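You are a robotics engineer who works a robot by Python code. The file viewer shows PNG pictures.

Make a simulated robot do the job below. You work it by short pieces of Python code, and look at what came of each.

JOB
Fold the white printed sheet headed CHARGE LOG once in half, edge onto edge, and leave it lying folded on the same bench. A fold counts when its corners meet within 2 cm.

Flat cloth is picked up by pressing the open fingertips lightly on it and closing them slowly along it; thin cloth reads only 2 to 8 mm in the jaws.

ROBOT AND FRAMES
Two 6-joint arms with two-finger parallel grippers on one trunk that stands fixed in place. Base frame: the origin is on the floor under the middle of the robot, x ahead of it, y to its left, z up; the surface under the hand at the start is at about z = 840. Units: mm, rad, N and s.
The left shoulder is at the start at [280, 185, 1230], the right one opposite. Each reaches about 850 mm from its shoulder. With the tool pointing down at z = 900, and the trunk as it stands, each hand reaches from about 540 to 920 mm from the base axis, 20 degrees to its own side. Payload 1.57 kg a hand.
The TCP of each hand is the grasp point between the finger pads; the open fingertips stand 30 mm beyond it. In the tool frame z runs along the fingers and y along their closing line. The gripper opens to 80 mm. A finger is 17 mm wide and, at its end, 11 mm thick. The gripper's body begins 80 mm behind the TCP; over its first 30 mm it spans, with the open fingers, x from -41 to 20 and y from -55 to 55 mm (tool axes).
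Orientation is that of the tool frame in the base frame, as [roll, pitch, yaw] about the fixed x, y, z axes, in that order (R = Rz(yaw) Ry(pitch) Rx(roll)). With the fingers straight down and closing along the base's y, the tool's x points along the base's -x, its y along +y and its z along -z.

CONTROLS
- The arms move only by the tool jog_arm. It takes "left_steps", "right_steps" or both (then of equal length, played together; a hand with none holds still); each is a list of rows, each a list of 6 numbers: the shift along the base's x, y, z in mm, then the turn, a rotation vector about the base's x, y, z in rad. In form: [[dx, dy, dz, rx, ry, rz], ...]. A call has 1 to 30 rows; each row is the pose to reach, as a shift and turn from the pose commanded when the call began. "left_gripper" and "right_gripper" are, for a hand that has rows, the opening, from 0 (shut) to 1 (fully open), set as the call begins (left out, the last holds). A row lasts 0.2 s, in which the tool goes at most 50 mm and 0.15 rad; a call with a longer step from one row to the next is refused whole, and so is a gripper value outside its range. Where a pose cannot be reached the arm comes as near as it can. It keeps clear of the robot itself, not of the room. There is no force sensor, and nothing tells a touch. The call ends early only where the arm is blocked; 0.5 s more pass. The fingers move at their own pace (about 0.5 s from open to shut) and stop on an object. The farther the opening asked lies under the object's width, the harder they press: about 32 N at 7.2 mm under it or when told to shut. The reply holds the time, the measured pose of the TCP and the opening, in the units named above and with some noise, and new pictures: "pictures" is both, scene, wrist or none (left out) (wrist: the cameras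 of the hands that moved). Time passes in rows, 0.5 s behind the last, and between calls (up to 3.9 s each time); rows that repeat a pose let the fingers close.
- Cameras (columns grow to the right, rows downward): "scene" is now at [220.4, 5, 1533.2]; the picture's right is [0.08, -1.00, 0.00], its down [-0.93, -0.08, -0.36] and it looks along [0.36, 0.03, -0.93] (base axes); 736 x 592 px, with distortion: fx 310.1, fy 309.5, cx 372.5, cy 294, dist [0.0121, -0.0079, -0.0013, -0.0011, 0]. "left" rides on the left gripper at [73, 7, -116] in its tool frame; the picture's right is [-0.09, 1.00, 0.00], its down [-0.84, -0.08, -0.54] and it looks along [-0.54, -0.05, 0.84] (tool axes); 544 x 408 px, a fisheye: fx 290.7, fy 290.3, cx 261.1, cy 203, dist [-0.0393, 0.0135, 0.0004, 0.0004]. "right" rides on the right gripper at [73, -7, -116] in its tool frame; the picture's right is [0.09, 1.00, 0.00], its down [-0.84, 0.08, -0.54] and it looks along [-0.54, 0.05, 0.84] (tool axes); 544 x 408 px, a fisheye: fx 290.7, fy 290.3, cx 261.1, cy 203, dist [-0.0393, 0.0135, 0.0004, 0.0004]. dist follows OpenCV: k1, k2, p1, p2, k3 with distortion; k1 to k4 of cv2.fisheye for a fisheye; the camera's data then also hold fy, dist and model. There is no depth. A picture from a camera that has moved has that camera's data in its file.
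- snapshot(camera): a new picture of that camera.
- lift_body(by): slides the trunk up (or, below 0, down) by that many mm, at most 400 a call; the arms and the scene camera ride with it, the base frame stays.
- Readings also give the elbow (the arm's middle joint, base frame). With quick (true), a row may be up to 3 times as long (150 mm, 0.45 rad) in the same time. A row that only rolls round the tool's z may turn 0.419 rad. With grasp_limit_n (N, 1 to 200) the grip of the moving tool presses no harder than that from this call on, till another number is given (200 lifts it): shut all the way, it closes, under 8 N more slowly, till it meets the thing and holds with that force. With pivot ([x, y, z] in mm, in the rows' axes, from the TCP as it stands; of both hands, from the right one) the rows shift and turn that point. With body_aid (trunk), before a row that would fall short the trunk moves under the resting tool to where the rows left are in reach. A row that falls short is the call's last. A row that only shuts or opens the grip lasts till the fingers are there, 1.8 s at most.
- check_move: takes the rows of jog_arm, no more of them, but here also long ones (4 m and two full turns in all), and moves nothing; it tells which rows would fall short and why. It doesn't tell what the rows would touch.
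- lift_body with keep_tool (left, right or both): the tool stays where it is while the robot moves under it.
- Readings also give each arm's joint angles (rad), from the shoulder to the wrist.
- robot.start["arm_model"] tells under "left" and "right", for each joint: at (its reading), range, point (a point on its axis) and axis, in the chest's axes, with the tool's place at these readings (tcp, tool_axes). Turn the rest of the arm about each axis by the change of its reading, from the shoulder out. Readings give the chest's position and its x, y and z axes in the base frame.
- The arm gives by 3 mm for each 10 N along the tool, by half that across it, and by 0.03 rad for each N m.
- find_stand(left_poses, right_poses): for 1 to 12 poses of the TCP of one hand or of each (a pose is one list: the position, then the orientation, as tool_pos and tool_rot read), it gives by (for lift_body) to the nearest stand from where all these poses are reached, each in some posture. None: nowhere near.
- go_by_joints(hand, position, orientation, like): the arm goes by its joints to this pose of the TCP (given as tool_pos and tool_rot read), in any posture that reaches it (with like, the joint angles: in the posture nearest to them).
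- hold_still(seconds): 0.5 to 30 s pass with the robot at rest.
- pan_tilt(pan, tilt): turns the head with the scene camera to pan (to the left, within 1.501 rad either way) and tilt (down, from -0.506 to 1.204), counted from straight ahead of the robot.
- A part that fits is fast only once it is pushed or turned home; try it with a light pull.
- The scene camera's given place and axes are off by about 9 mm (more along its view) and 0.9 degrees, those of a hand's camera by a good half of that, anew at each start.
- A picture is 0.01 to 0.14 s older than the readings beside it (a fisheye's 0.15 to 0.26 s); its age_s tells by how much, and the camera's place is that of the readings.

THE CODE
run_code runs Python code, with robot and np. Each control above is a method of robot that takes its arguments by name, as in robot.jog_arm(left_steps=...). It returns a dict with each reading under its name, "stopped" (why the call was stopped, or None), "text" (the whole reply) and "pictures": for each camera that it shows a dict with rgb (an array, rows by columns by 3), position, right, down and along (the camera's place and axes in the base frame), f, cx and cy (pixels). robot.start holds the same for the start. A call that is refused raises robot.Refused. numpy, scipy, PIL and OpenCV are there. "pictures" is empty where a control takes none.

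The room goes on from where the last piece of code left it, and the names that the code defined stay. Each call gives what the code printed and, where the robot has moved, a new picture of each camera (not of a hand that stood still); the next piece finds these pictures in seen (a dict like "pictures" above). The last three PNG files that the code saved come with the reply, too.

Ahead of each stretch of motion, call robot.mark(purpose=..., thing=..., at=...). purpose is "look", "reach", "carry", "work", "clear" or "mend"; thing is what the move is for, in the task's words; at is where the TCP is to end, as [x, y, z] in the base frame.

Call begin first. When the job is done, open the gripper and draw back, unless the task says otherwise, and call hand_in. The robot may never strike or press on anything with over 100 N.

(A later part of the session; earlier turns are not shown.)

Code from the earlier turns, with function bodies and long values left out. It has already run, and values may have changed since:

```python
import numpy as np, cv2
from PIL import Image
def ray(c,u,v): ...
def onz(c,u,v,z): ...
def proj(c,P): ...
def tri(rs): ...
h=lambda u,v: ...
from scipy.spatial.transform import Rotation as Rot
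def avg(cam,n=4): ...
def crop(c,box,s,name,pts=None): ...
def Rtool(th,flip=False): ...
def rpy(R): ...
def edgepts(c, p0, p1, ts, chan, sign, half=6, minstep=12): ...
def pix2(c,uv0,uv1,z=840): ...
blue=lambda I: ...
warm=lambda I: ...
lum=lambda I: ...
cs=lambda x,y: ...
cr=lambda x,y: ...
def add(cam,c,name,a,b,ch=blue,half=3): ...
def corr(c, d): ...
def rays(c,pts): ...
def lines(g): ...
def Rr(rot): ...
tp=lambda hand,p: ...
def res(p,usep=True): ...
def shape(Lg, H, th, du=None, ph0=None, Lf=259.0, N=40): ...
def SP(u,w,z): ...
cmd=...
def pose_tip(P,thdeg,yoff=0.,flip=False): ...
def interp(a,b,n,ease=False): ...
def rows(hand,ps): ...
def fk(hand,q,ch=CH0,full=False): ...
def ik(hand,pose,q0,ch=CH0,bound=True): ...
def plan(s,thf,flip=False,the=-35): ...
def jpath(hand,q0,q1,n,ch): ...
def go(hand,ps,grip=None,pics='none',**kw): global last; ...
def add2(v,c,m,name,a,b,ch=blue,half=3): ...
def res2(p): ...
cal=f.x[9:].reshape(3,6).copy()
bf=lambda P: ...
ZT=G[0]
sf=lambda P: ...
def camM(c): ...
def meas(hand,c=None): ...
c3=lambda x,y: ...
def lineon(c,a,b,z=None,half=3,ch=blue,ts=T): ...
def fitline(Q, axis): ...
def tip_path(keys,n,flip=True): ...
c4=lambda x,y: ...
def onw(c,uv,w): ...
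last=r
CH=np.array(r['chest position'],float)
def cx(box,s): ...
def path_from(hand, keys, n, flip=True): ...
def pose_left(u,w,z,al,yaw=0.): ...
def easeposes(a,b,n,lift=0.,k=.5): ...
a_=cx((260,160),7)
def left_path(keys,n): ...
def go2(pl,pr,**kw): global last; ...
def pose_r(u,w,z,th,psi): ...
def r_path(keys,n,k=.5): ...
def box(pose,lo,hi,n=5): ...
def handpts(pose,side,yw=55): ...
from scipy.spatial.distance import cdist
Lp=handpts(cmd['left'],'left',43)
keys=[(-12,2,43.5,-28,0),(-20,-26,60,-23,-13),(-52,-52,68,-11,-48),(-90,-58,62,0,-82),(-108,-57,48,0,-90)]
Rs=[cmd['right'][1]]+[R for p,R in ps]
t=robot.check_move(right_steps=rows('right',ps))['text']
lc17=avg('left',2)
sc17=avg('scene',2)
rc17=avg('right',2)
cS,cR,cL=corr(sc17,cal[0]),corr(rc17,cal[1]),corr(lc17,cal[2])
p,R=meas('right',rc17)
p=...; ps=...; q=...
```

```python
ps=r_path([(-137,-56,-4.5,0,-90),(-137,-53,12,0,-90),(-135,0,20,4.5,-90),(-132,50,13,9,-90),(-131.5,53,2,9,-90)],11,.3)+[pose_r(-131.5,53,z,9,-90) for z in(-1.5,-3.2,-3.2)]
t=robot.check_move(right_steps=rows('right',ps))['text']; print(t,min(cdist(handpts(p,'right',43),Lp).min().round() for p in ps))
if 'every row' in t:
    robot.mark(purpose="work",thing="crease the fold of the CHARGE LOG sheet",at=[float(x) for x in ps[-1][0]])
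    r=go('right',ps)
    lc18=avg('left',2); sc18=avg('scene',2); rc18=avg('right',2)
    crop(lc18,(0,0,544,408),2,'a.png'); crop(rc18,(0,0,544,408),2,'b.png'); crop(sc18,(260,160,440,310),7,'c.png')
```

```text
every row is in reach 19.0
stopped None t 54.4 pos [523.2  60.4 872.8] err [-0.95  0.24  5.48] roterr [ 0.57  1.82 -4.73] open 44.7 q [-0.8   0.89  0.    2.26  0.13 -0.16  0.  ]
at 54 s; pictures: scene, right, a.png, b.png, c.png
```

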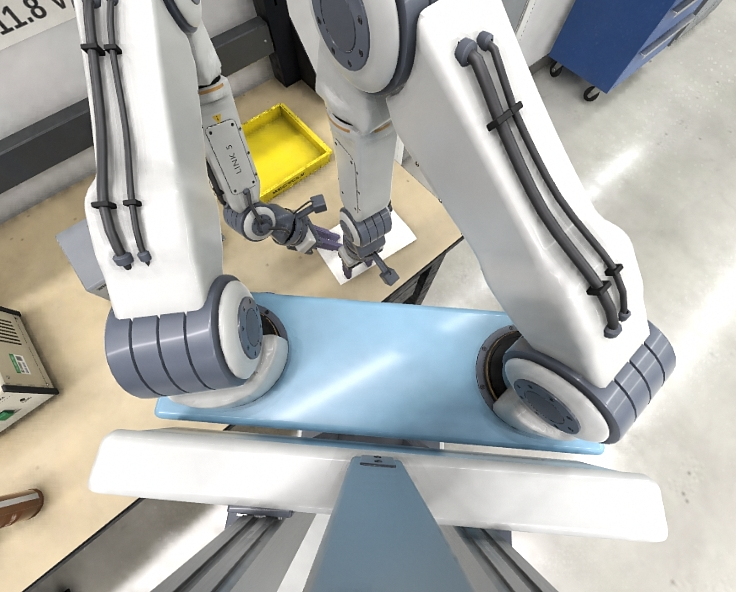

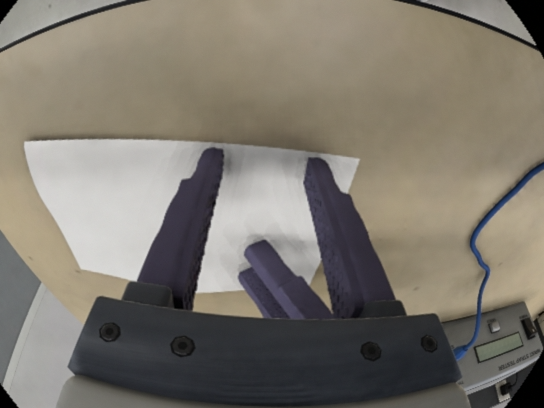

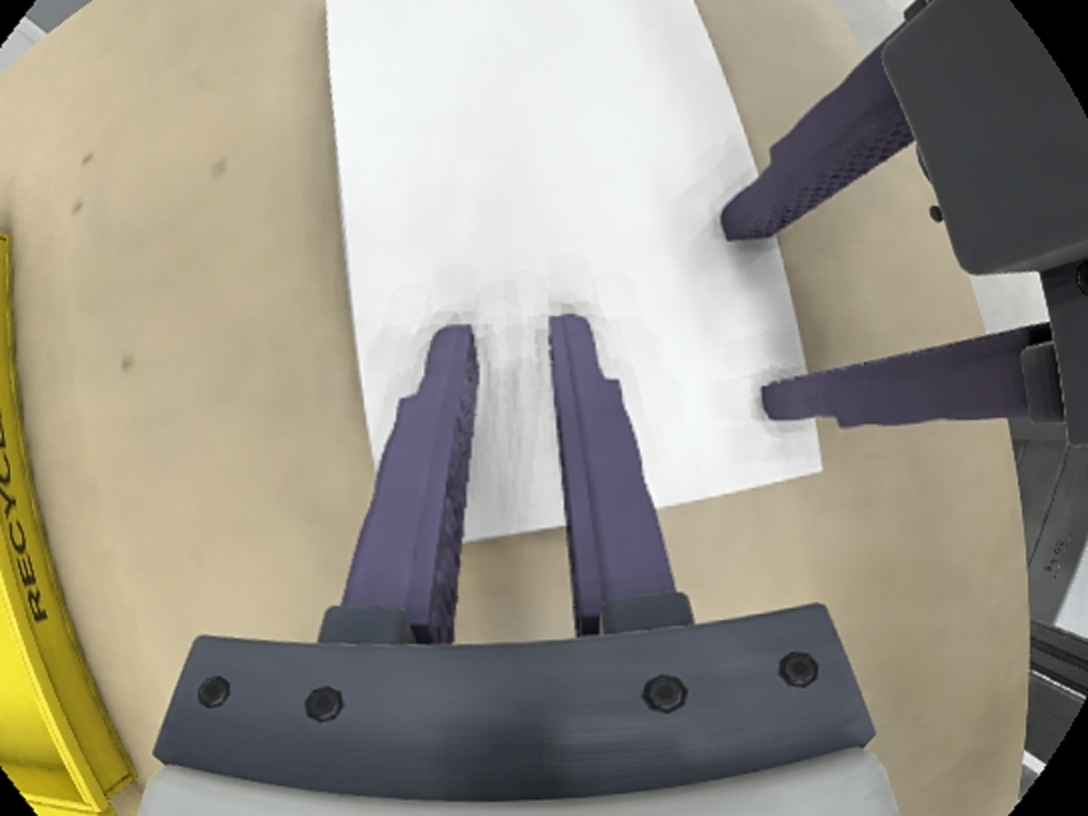

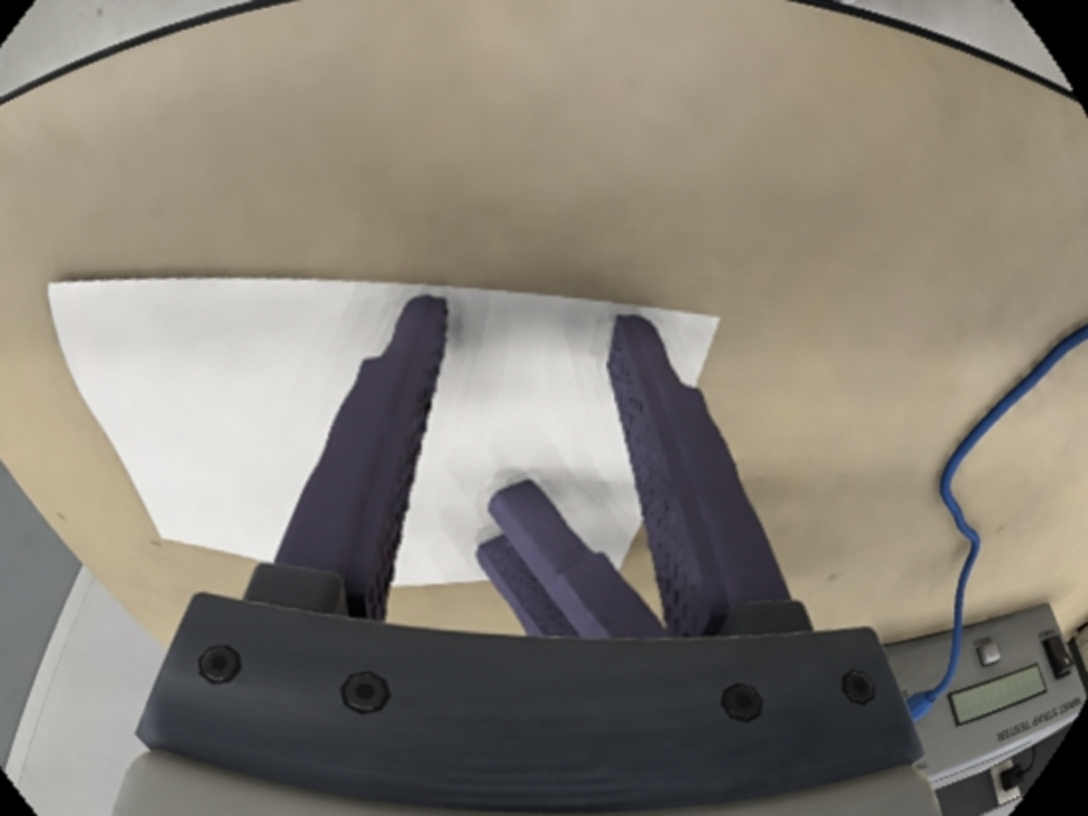

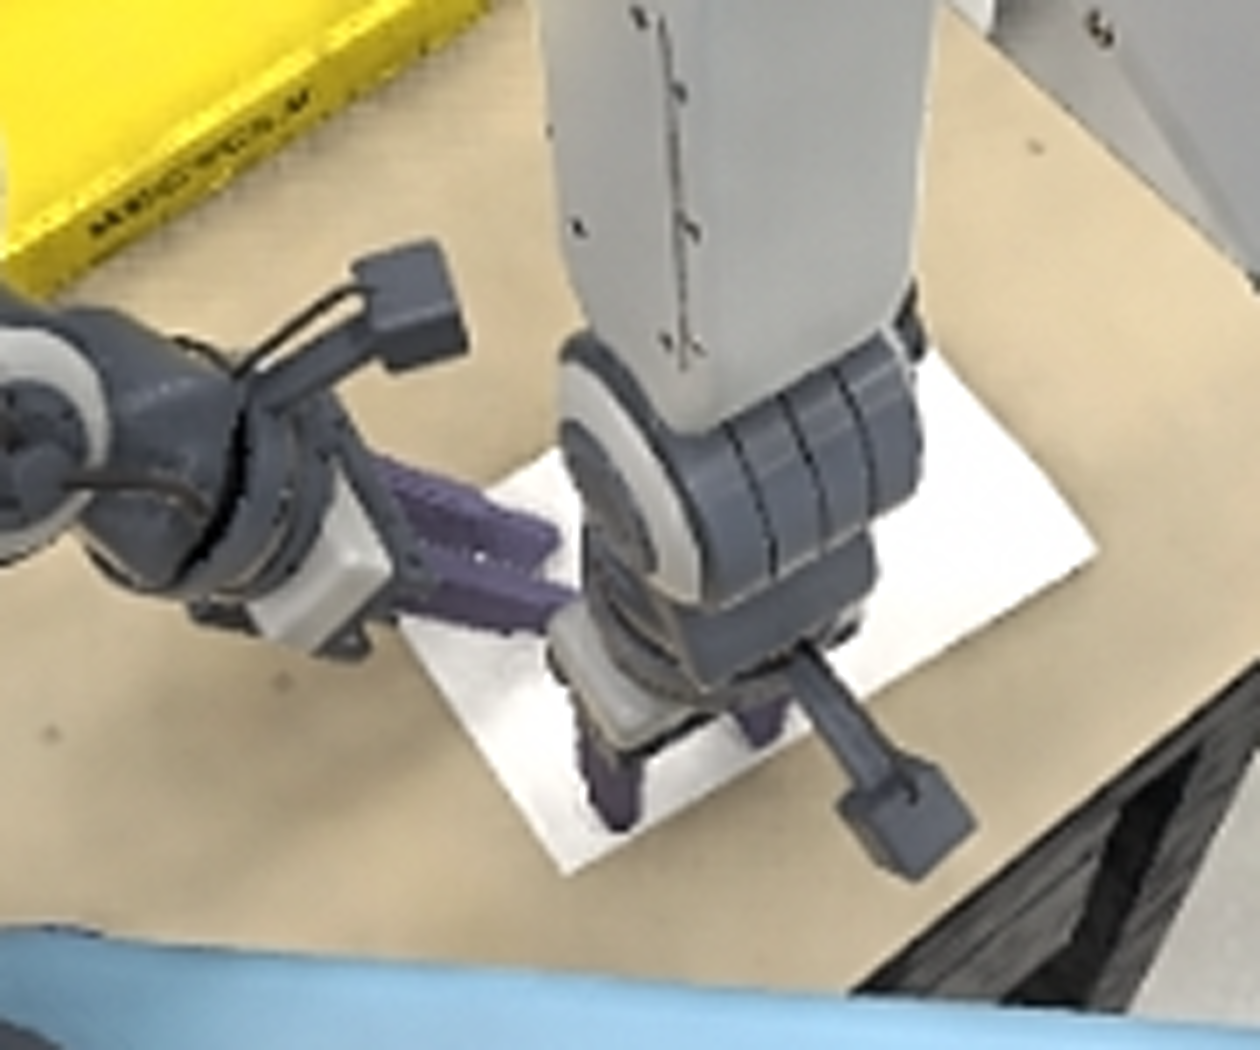

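```python
pr=r_path([(-131.5,53,-3.2,9,-90),(-132.5,48,16,8.5,-90),(-135,0,38,4.5,-90),(-137,-35,58,0,-90)],10,.4)
pl=left_path([(-51,58,1.7,35,-.1),(-50,60,16,35,-.11),(-40,78,36,34,-.17),(-28,100,50,33,-.22)],10)
print(min(cdist(handpts(a,'right',43),handpts(b,'left',43)).min().round() for a,b in zip(pr,pl)))
t=robot.check_move(left_steps=rows('left',pl),right_steps=rows('right',pr))['text']; print(t)
if 'every row' in t:
    robot.mark(purpose="clear",thing="folded CHARGE LOG sheet",at=[float(x) for x in pr[-1][0]])
    r=go2(pl,pr)
    robot.snapshot(camera='scene')
    lc19=avg('left',2); sc19=avg('scene',2); rc19=avg('right',2)
    crop(lc19,(0,0,544,408),2,'a.png'); crop(rc19,(0,0,544,408),2,'b.png'); crop(sc19,(260,160,440,310),7,'c.png')
```

```text
21.0
every row is in reach
left None err [-1.8   0.39 -1.08] open 20.2
right None err [-2.41 -0.81  0.01] open 44.5
at 57 s; pictures: scene, right, left, a.png, b.png, c.png
```

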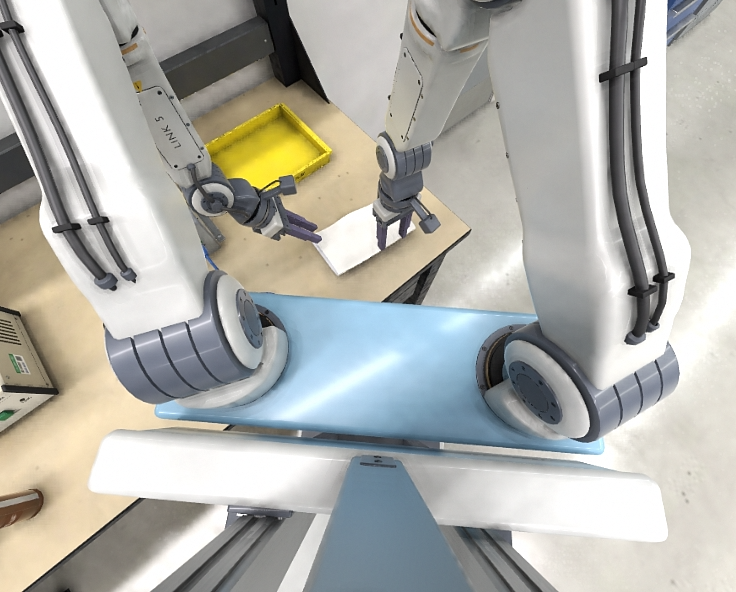

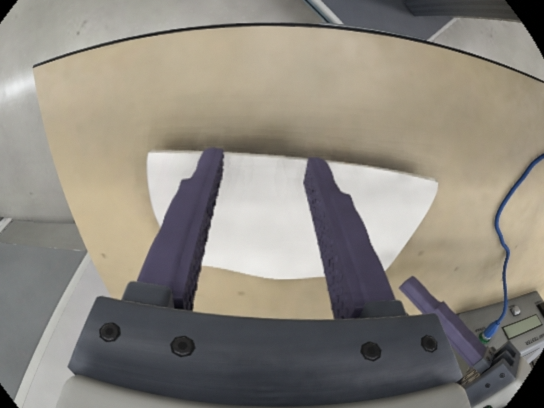

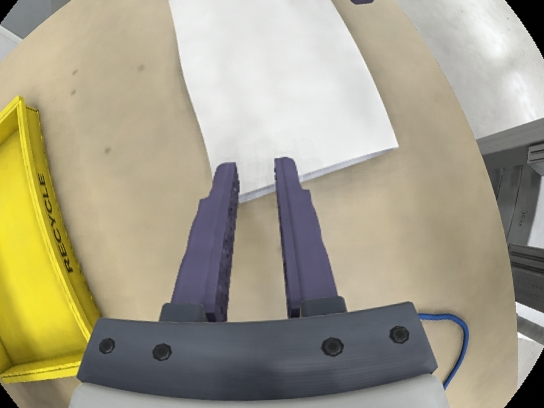

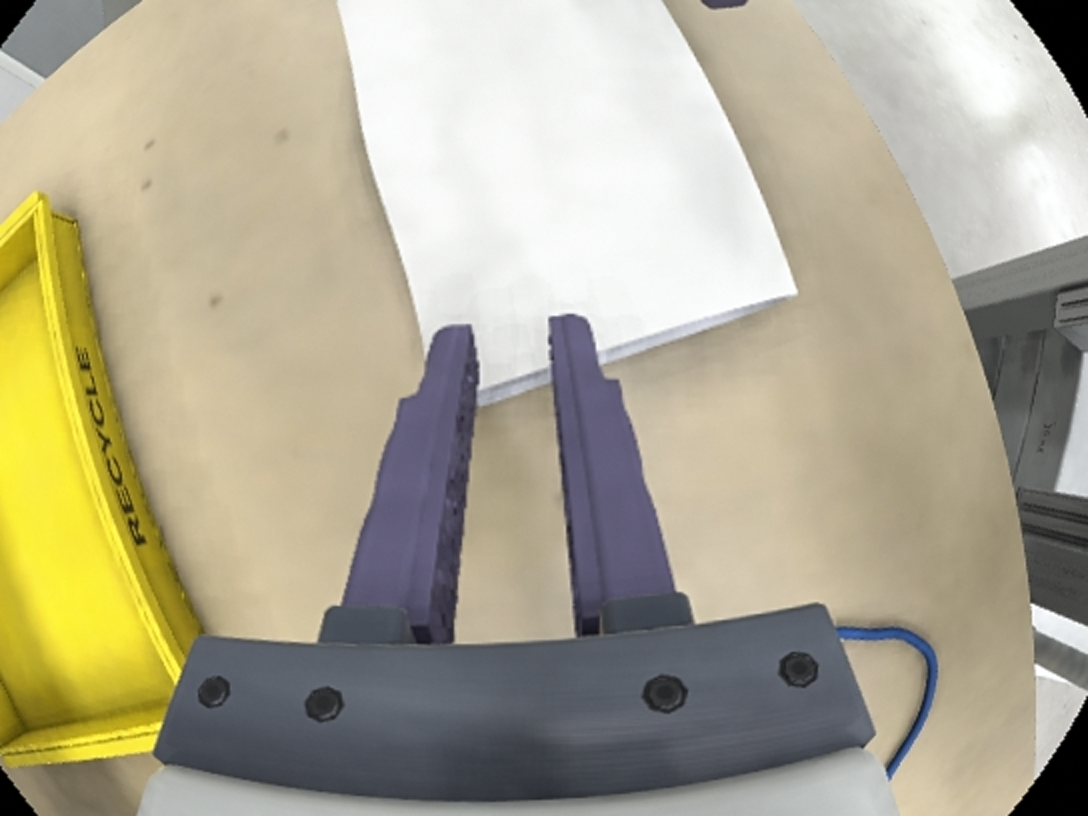

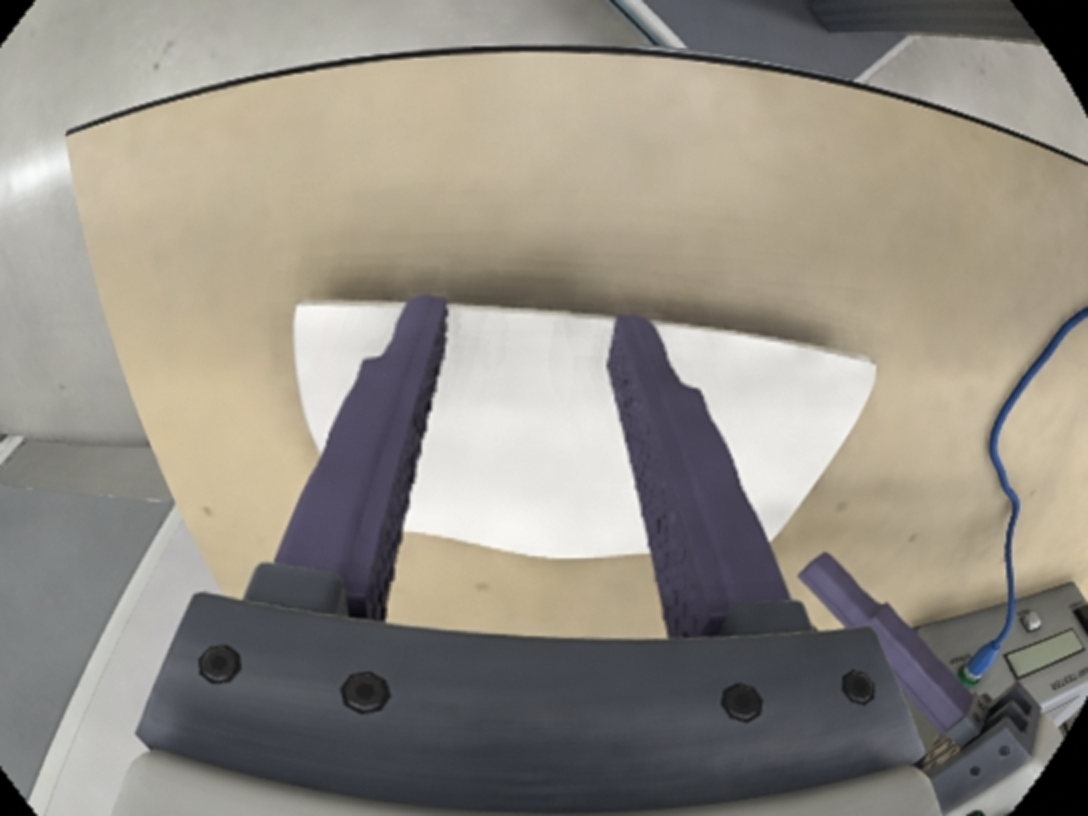

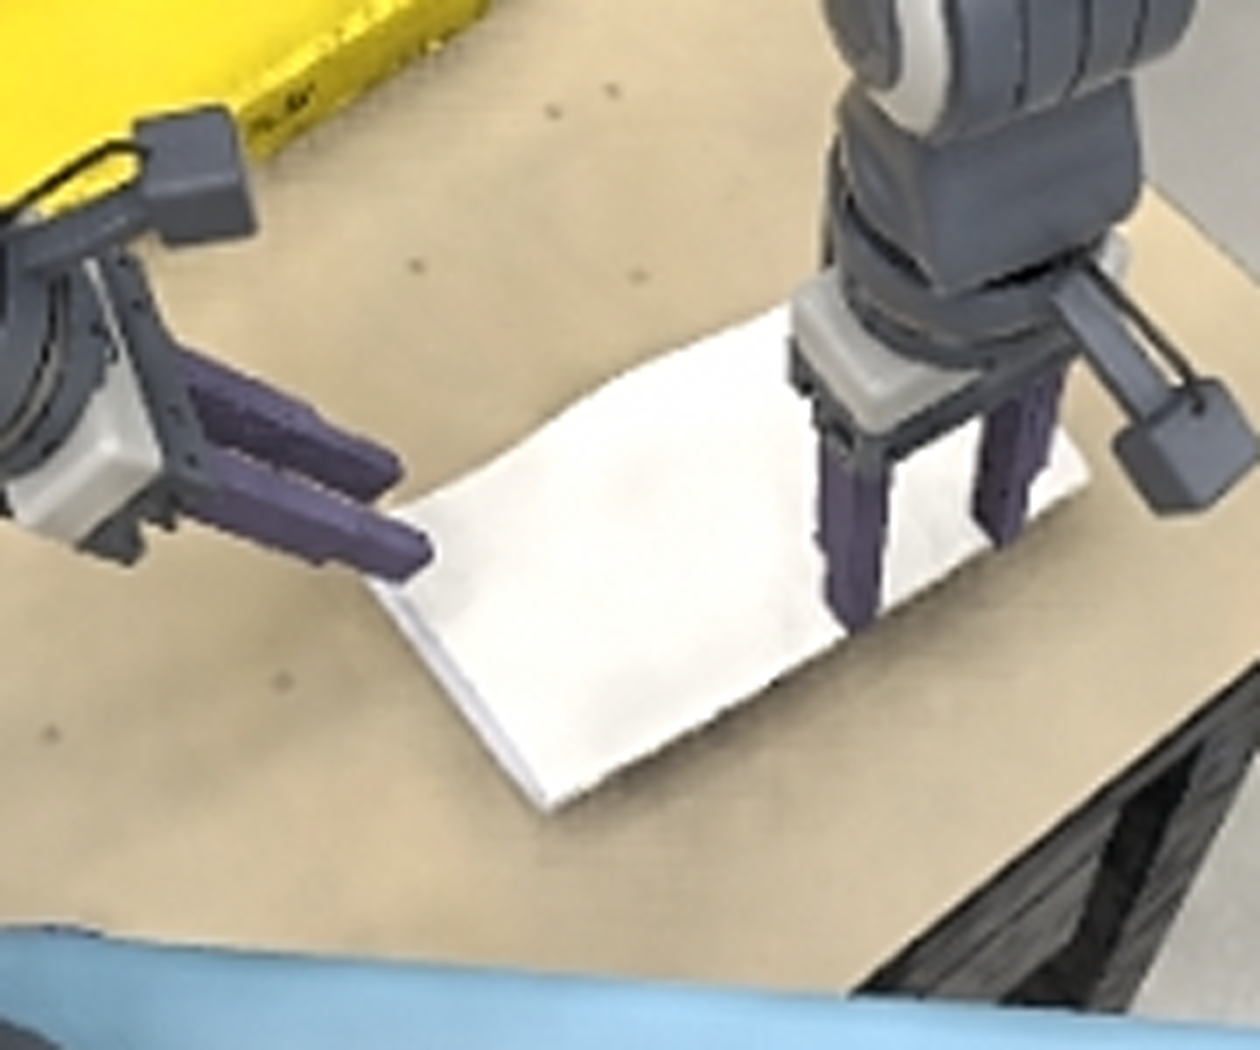

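```python
lc19=avg('left',3); sc19=avg('scene',3); rc19=avg('right',3)
cS,cR,cL=corr(sc19,cal[0]),corr(rc19,cal[1]),corr(lc19,cal[2])
def T3(*o):
    p,e=tri([ray(c,*uv) for c,uv in o]); return sf(p).round(1),e
print('fold left',T3((cS,a_(545,812)),(cL,h(797,294)),(cR,h(876,366))))
print('fold right',T3((cS,a_(1090,482)),(cR,h(298,304))))
# curve triangulation: head edge seen in L, matched to the polyline in R and S
def curve_tri(c1,pts1,c2,poly2):
    poly2=np.array(poly2,float); out=[]
    dense=np.vstack([np.linspace(a,b,40) for a,b in zip(poly2,poly2[1:])])
    for uv in pts1:
        o,d=ray(c1,*uv); zs=np.arange(-5,60,.25); Pn=np.array([o+d*(ZT+z-o[2])/d[2] for z in zs]); D=cdist(proj(c2,Pn),dense).min(1); k=D.argmin(); out.append((sf(Pn[k]).round().tolist(),round(D[k],1)))
    return out
Lpts=[h(*p) for p in [(339,6),(349,60),(358,120),(375,185),(398,250),(414,305),(426,360)]]
print(curve_tri(cL,Lpts,cS,[a_(*p) for p in [(385,512),(480,468),(540,428),(610,380),(700,342),(788,305)]]))
print(curve_tri(cL,Lpts,cR,[h(*p) for p in [(405,532),(450,538),(500,549),(550,557),(600,557),(648,553)]]))
crop(lc19,(200,120,420,230),6,'a.png'); crop(sc19,(295,215,375,290),14,'b.png')
```

```text
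fold left (array([-128.3,  103.9,   26.9]), [1.9, 0.5, 1.7])
fold right (array([-126.9, -115.1,   21.6]), [0.9, 0.9])
[([0.0, -79.0, 22.0], np.float64(5.2)), ([6.0, -66.0, -4.0], np.float64(0.0)), ([8.0, -26.0, 2.0], np.float64(0.1)), ([7.0, 9.0, 3.0], np.float64(0.0)), ([5.0, 39.0, 2.0], np.float64(0.1)), ([5.0, 63.0, 3.0], np.float64(0.0)), ([6.0, 85.0, 3.0], np.float64(0.1))]
[([2.0, -88.0, 14.0], np.float64(11.3)), ([6.0, -64.0, -2.0], np.float64(0.2)), ([7.0, -25.0, 3.0], np.float64(0.2)), ([7.0, 10.0, 5.0], np.float64(0.1)), ([5.0, 39.0, 2.0], np.float64(0.2)), ([6.0, 61.0, -5.0], np.float64(16.2)), ([8.0, 83.0, -5.0], np.float64(34.4))]
at 57 s; pictures: a.png, b.png
```

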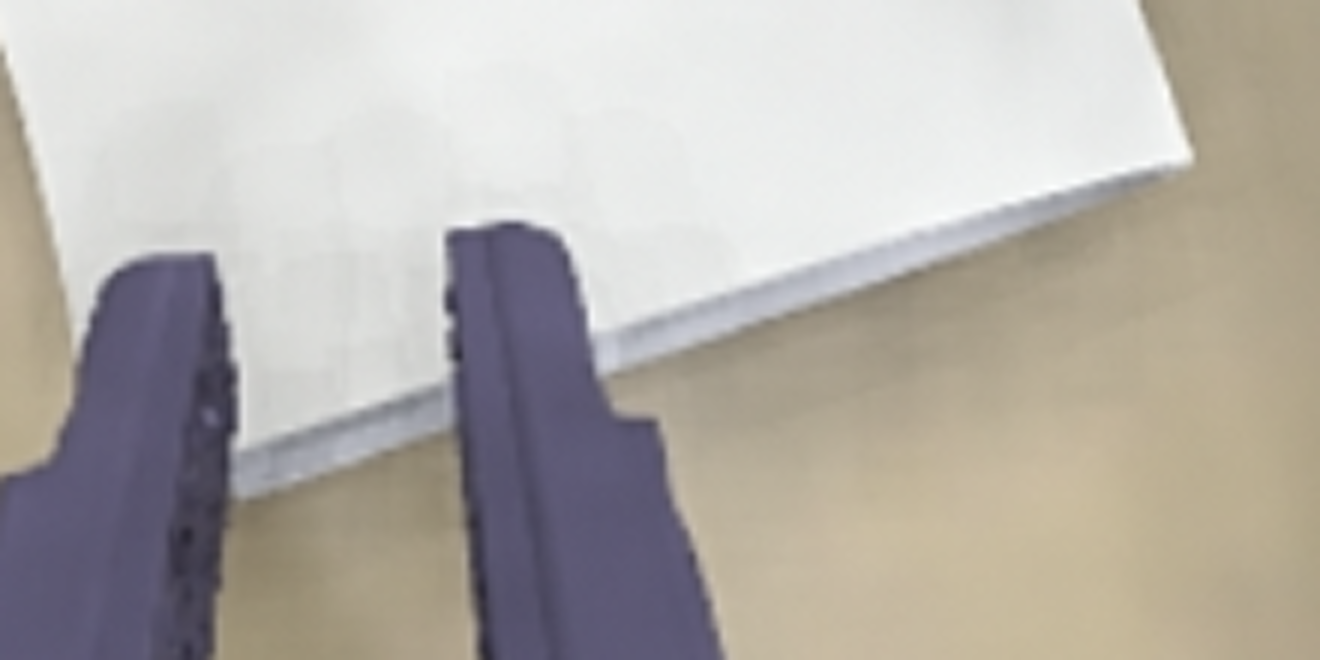

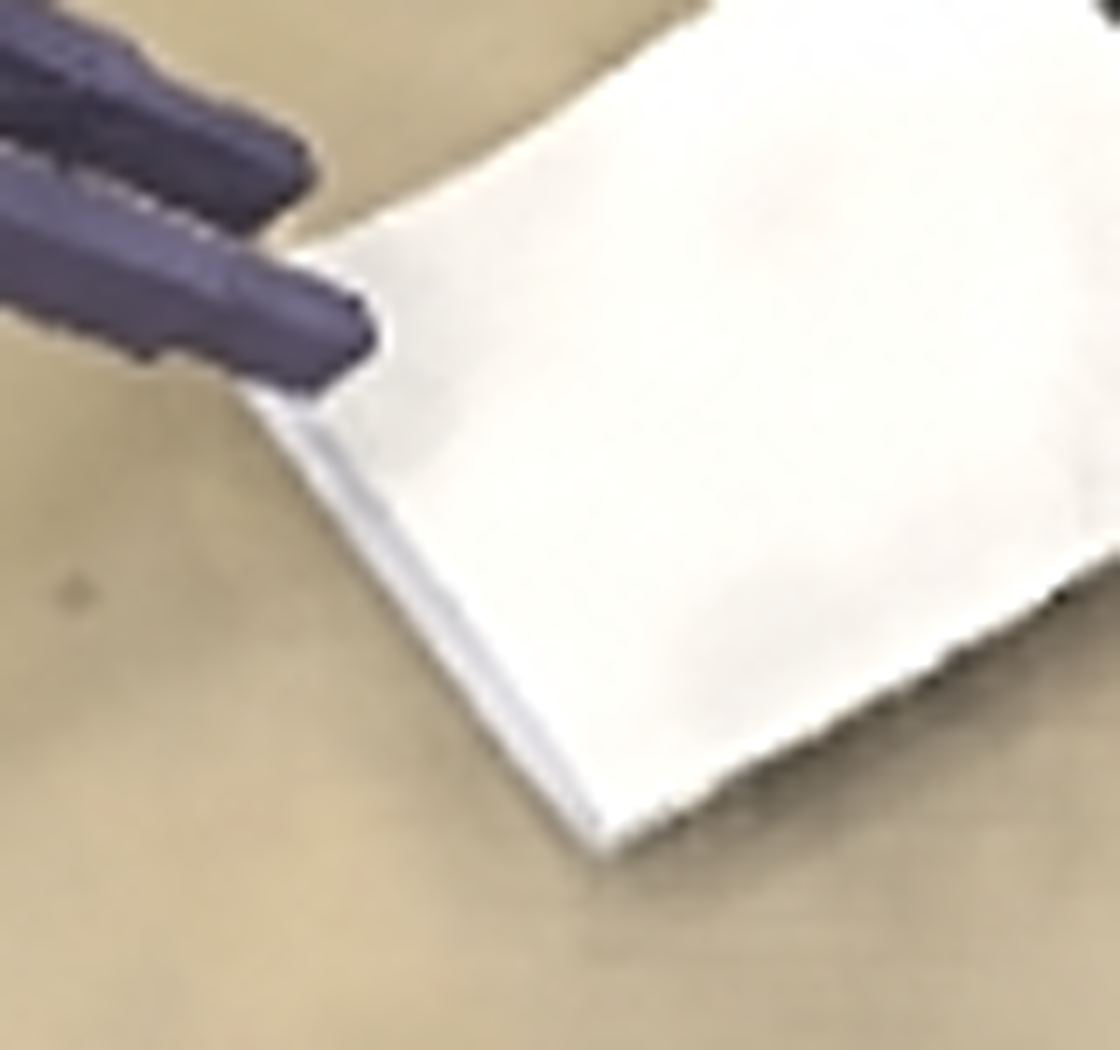

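```python
crop(rc19,(370,150,460,285),9,'a.png'); crop(rc19,(130,135,220,240),9,'b.png')
print('left profile',[onw(cR,h(*p),103)[[0,2]].round().tolist() for p in [(868,358),(876,366),(875,382),(862,412),(840,450),(815,488),(790,520),(773,539)]])
print('right profile',[onw(cR,h(*p),-114)[[0,2]].round().tolist() for p in [(298,304),(294,335),(297,385),(305,415),(320,448)]])
print('fold line',curve_tri(cL,[h(*p) for p in [(797,294),(778,235),(755,170),(730,115),(700,55),(668,5)]],cR,[h(*p) for p in [(298,304),(410,302),(448,304),(612,315),(660,321),(750,335),(820,348),(868,358),(876,366)]]))
```

```text
left profile [[-128.0, 22.0], [-128.0, 29.0], [-122.0, 32.0], [-108.0, 32.0], [-86.0, 29.0], [-61.0, 24.0], [-35.0, 18.0], [-17.0, 12.0]]
right profile [[-127.0, 25.0], [-119.0, 31.0], [-100.0, 34.0], [-84.0, 29.0], [-60.0, 18.0]]
fold line [([-127.0, 104.0, 28.0], np.float64(0.1)), ([-130.0, 81.0, 25.0], np.float64(0.1)), ([-131.0, 56.0, 26.0], np.float64(0.4)), ([-131.0, 31.0, 25.0], np.float64(0.3)), ([-132.0, 2.0, 24.0], np.float64(0.2)), ([-131.0, -27.0, 23.0], np.float64(0.4))]
at 57 s; pictures: a.png, b.png
```

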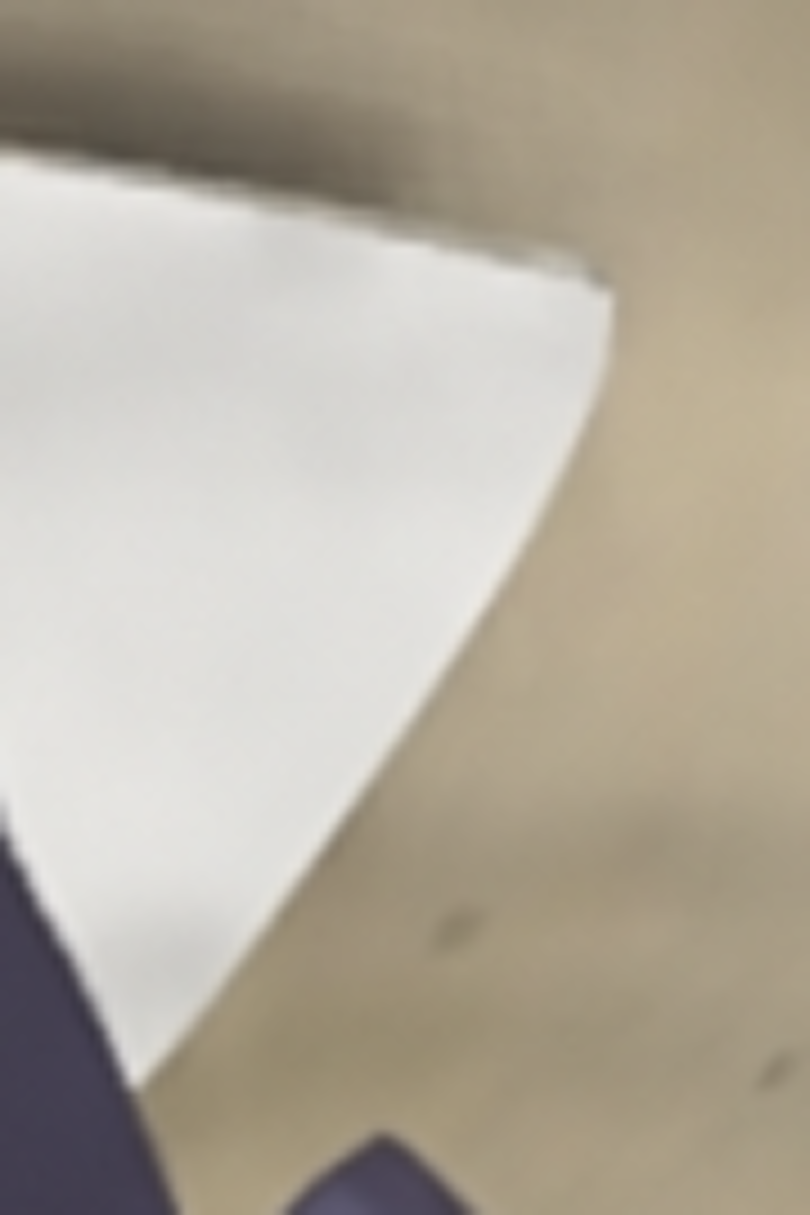

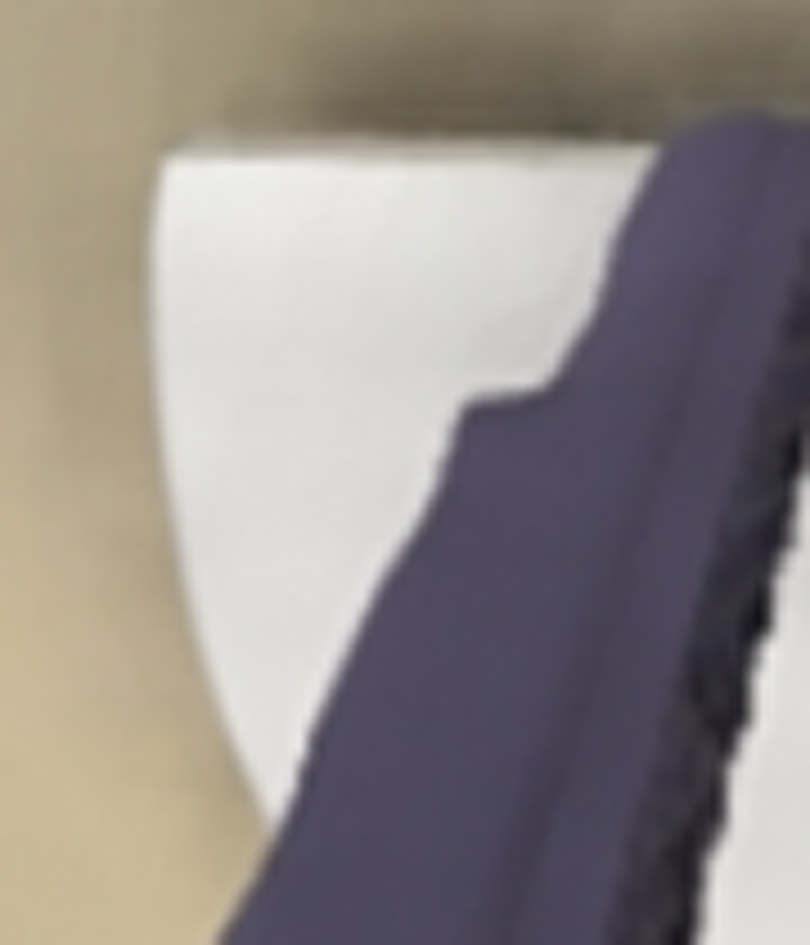

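```python
r=robot.hold_still(seconds=4); last=r
lc20=avg('left',3); sc20=avg('scene',3); rc20=avg('right',3)
for a,b,n in((lc19,lc20,'a'),(rc19,rc20,'b')):
    im=np.stack([a['rgb'][...,2],b['rgb'][...,2],b['rgb'][...,2]],-1); Image.fromarray(im).resize((1088,816),Image.BICUBIC).save(n+'.png')
```

```text
at 61 s; pictures: scene, a.png, b.png
```

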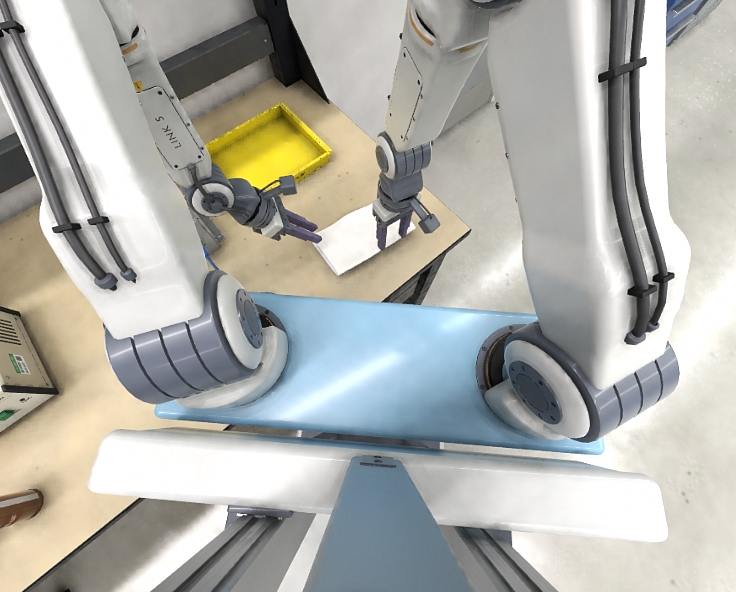

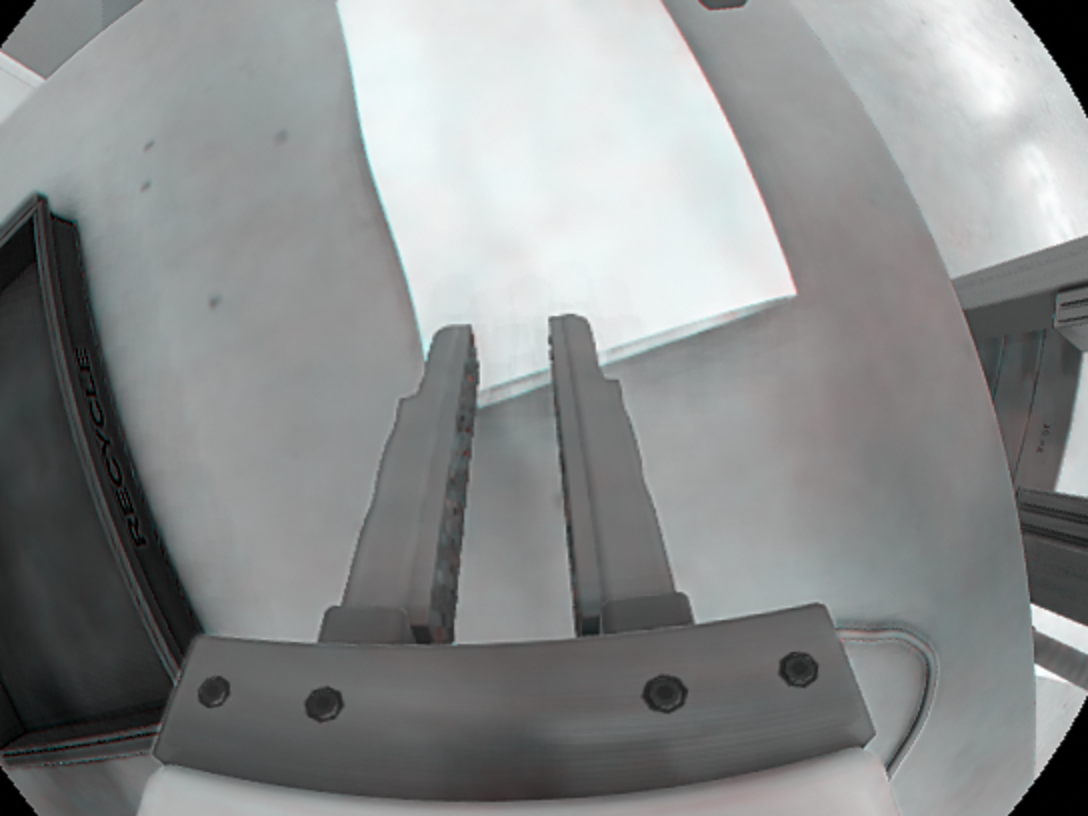

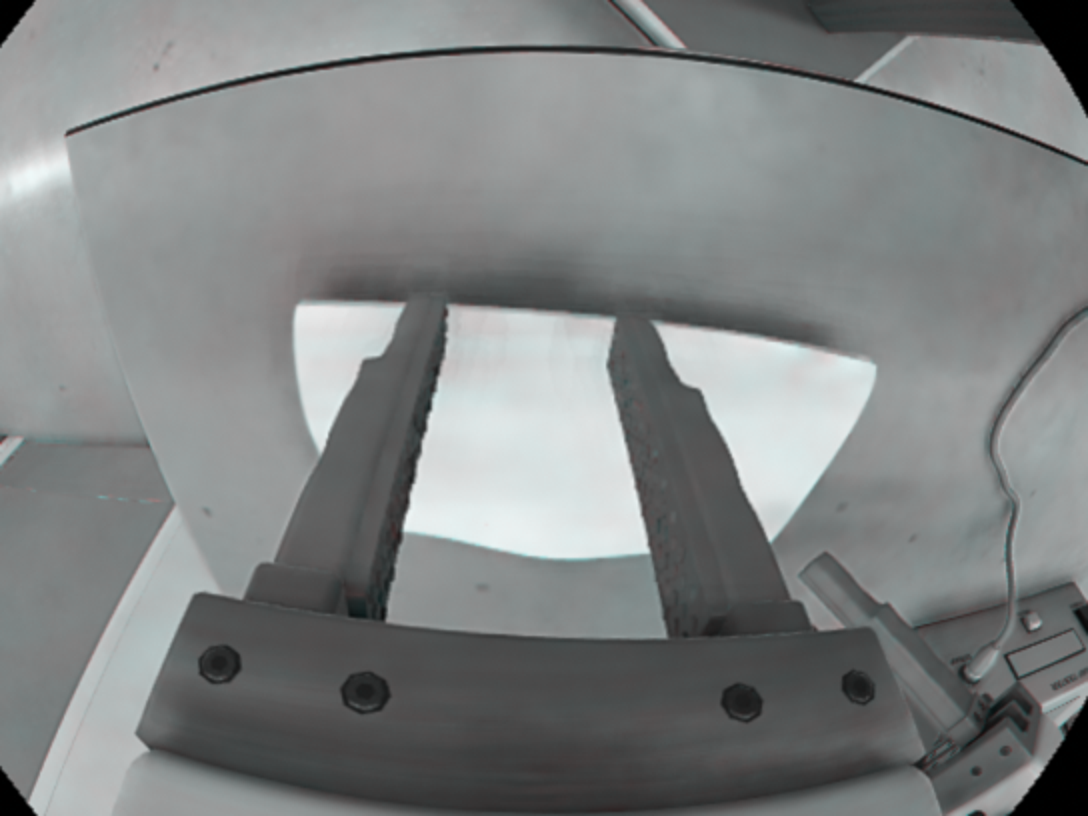

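```python
pl=left_path([(-28,100,50,33,-.22),(-26,140,68,37,-.22),(-25,185,85,41,-.22)],6)
t=robot.check_move(left_steps=rows('left',pl))['text']; print(t)
if 'every row' in t:
    robot.mark(purpose="clear",thing="folded CHARGE LOG sheet",at=[float(x) for x in pl[-1][0]])
    r=go('left',pl,grip=1.0)
    lc21=avg('left',4); sc21=avg('scene',3); rc21=avg('right',2)
    crop(lc21,(180,0,400,160),6,'a.png'); crop(sc21,(290,190,430,290),9,'c.png')
```

```text
every row is in reach
stopped None t 62.7 pos [520.6 244.8 954.7] err [-2.86  0.18  0.59] roterr [1.23 1.1  4.84] open 80.2 q [ 0.83  0.77  0.    2.47  1.31  0.69 -0.14]
at 63 s; pictures: scene, left, a.png, c.png
```

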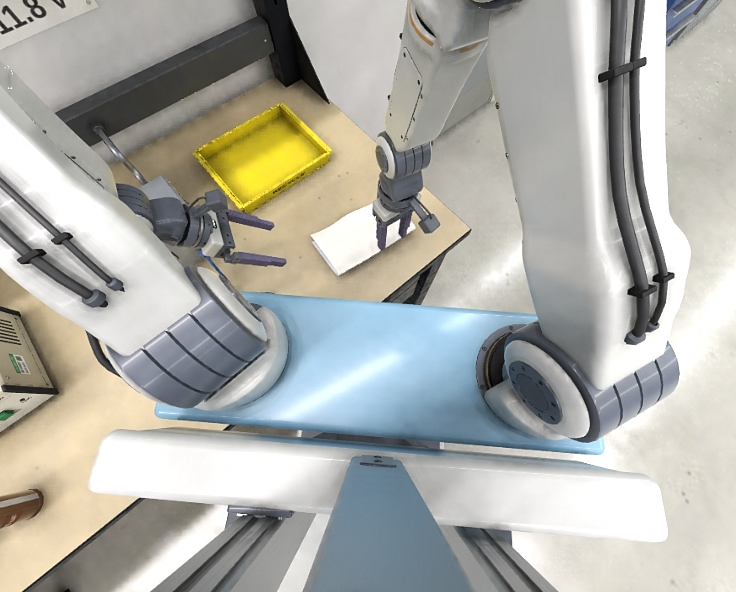

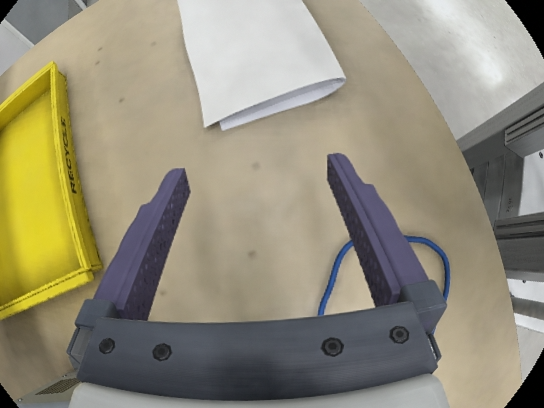

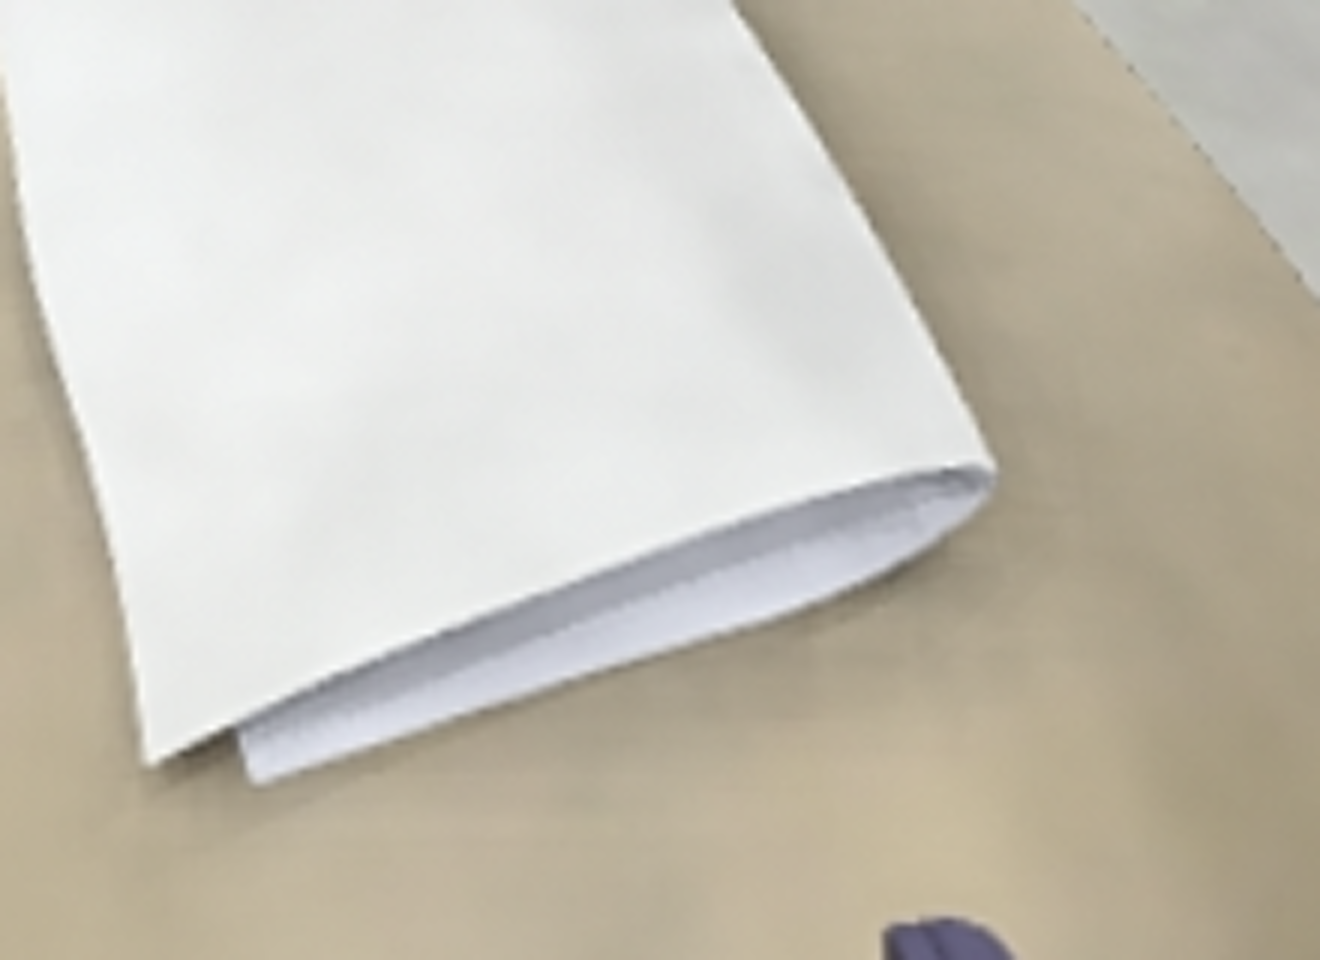

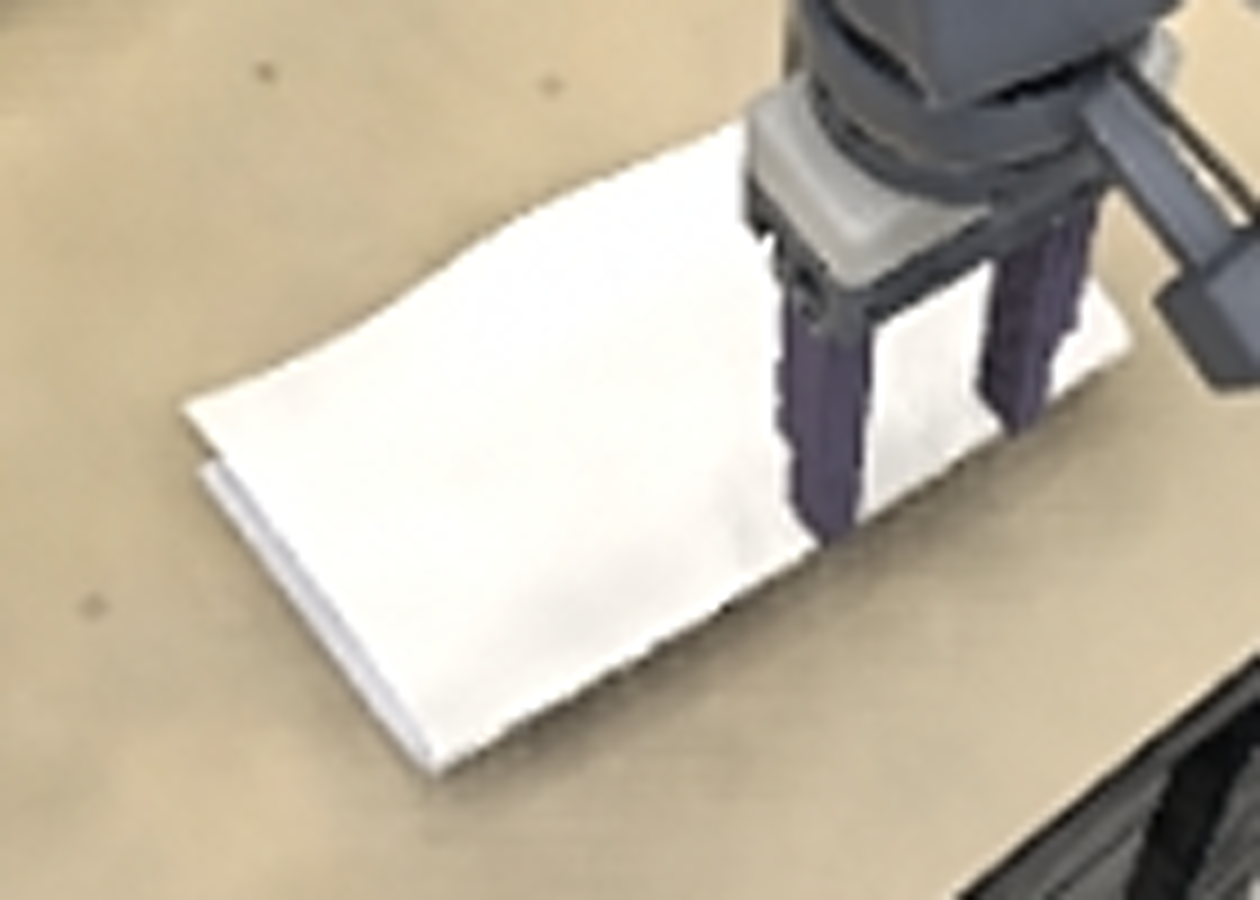

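```python
cS,cR,cL=corr(sc21,cal[0]),corr(rc21,cal[1]),corr(lc21,cal[2])
a_=cx((290,190),9); b_=cx((180,0),6)
Bc=T3((cS,a_(179,409)),(cL,b_(146,768))); Cc=T3((cS,a_(197,471)),(cL,b_(252,785))); print(Bc,Cc,np.linalg.norm(Bc[0]-Cc[0]))
print('C on table',sf(onz(cL,*b_(252,785),ZT)))
print('top',[onw(cL,b_(*p),wv)[[0,2]].round().tolist() for p,wv in zip([(146,768),(240,722),(400,650),(560,586),(720,527),(870,481),(950,466),(995,468)],np.linspace(102,105,8))])
print('bottom',[onw(cL,b_(*p),wv)[[0,2]].round().tolist() for p,wv in zip([(252,785),(450,718),(650,658),(800,613),(900,565),(960,525),(990,490),(995,468)],np.linspace(107.5,105,8))])
```

```text
(array([ 9.5, 99.7,  0. ]), [0.6, 0.6]) (array([ -5.2, 104.5,  -7.9]), [1.0, 1.0]) 17.364907140552177
C on table [ -6.32 109.09   0.  ]
top [[9.0, 4.0], [-8.0, 9.0], [-34.0, 17.0], [-59.0, 23.0], [-83.0, 29.0], [-106.0, 33.0], [-119.0, 33.0], [-127.0, 30.0]]
bottom [[-6.0, -3.0], [-39.0, -3.0], [-72.0, -2.0], [-98.0, -1.0], [-114.0, 7.0], [-124.0, 15.0], [-127.0, 24.0], [-127.0, 30.0]]
at 63 s; pictures: none, as the robot has not moved
```

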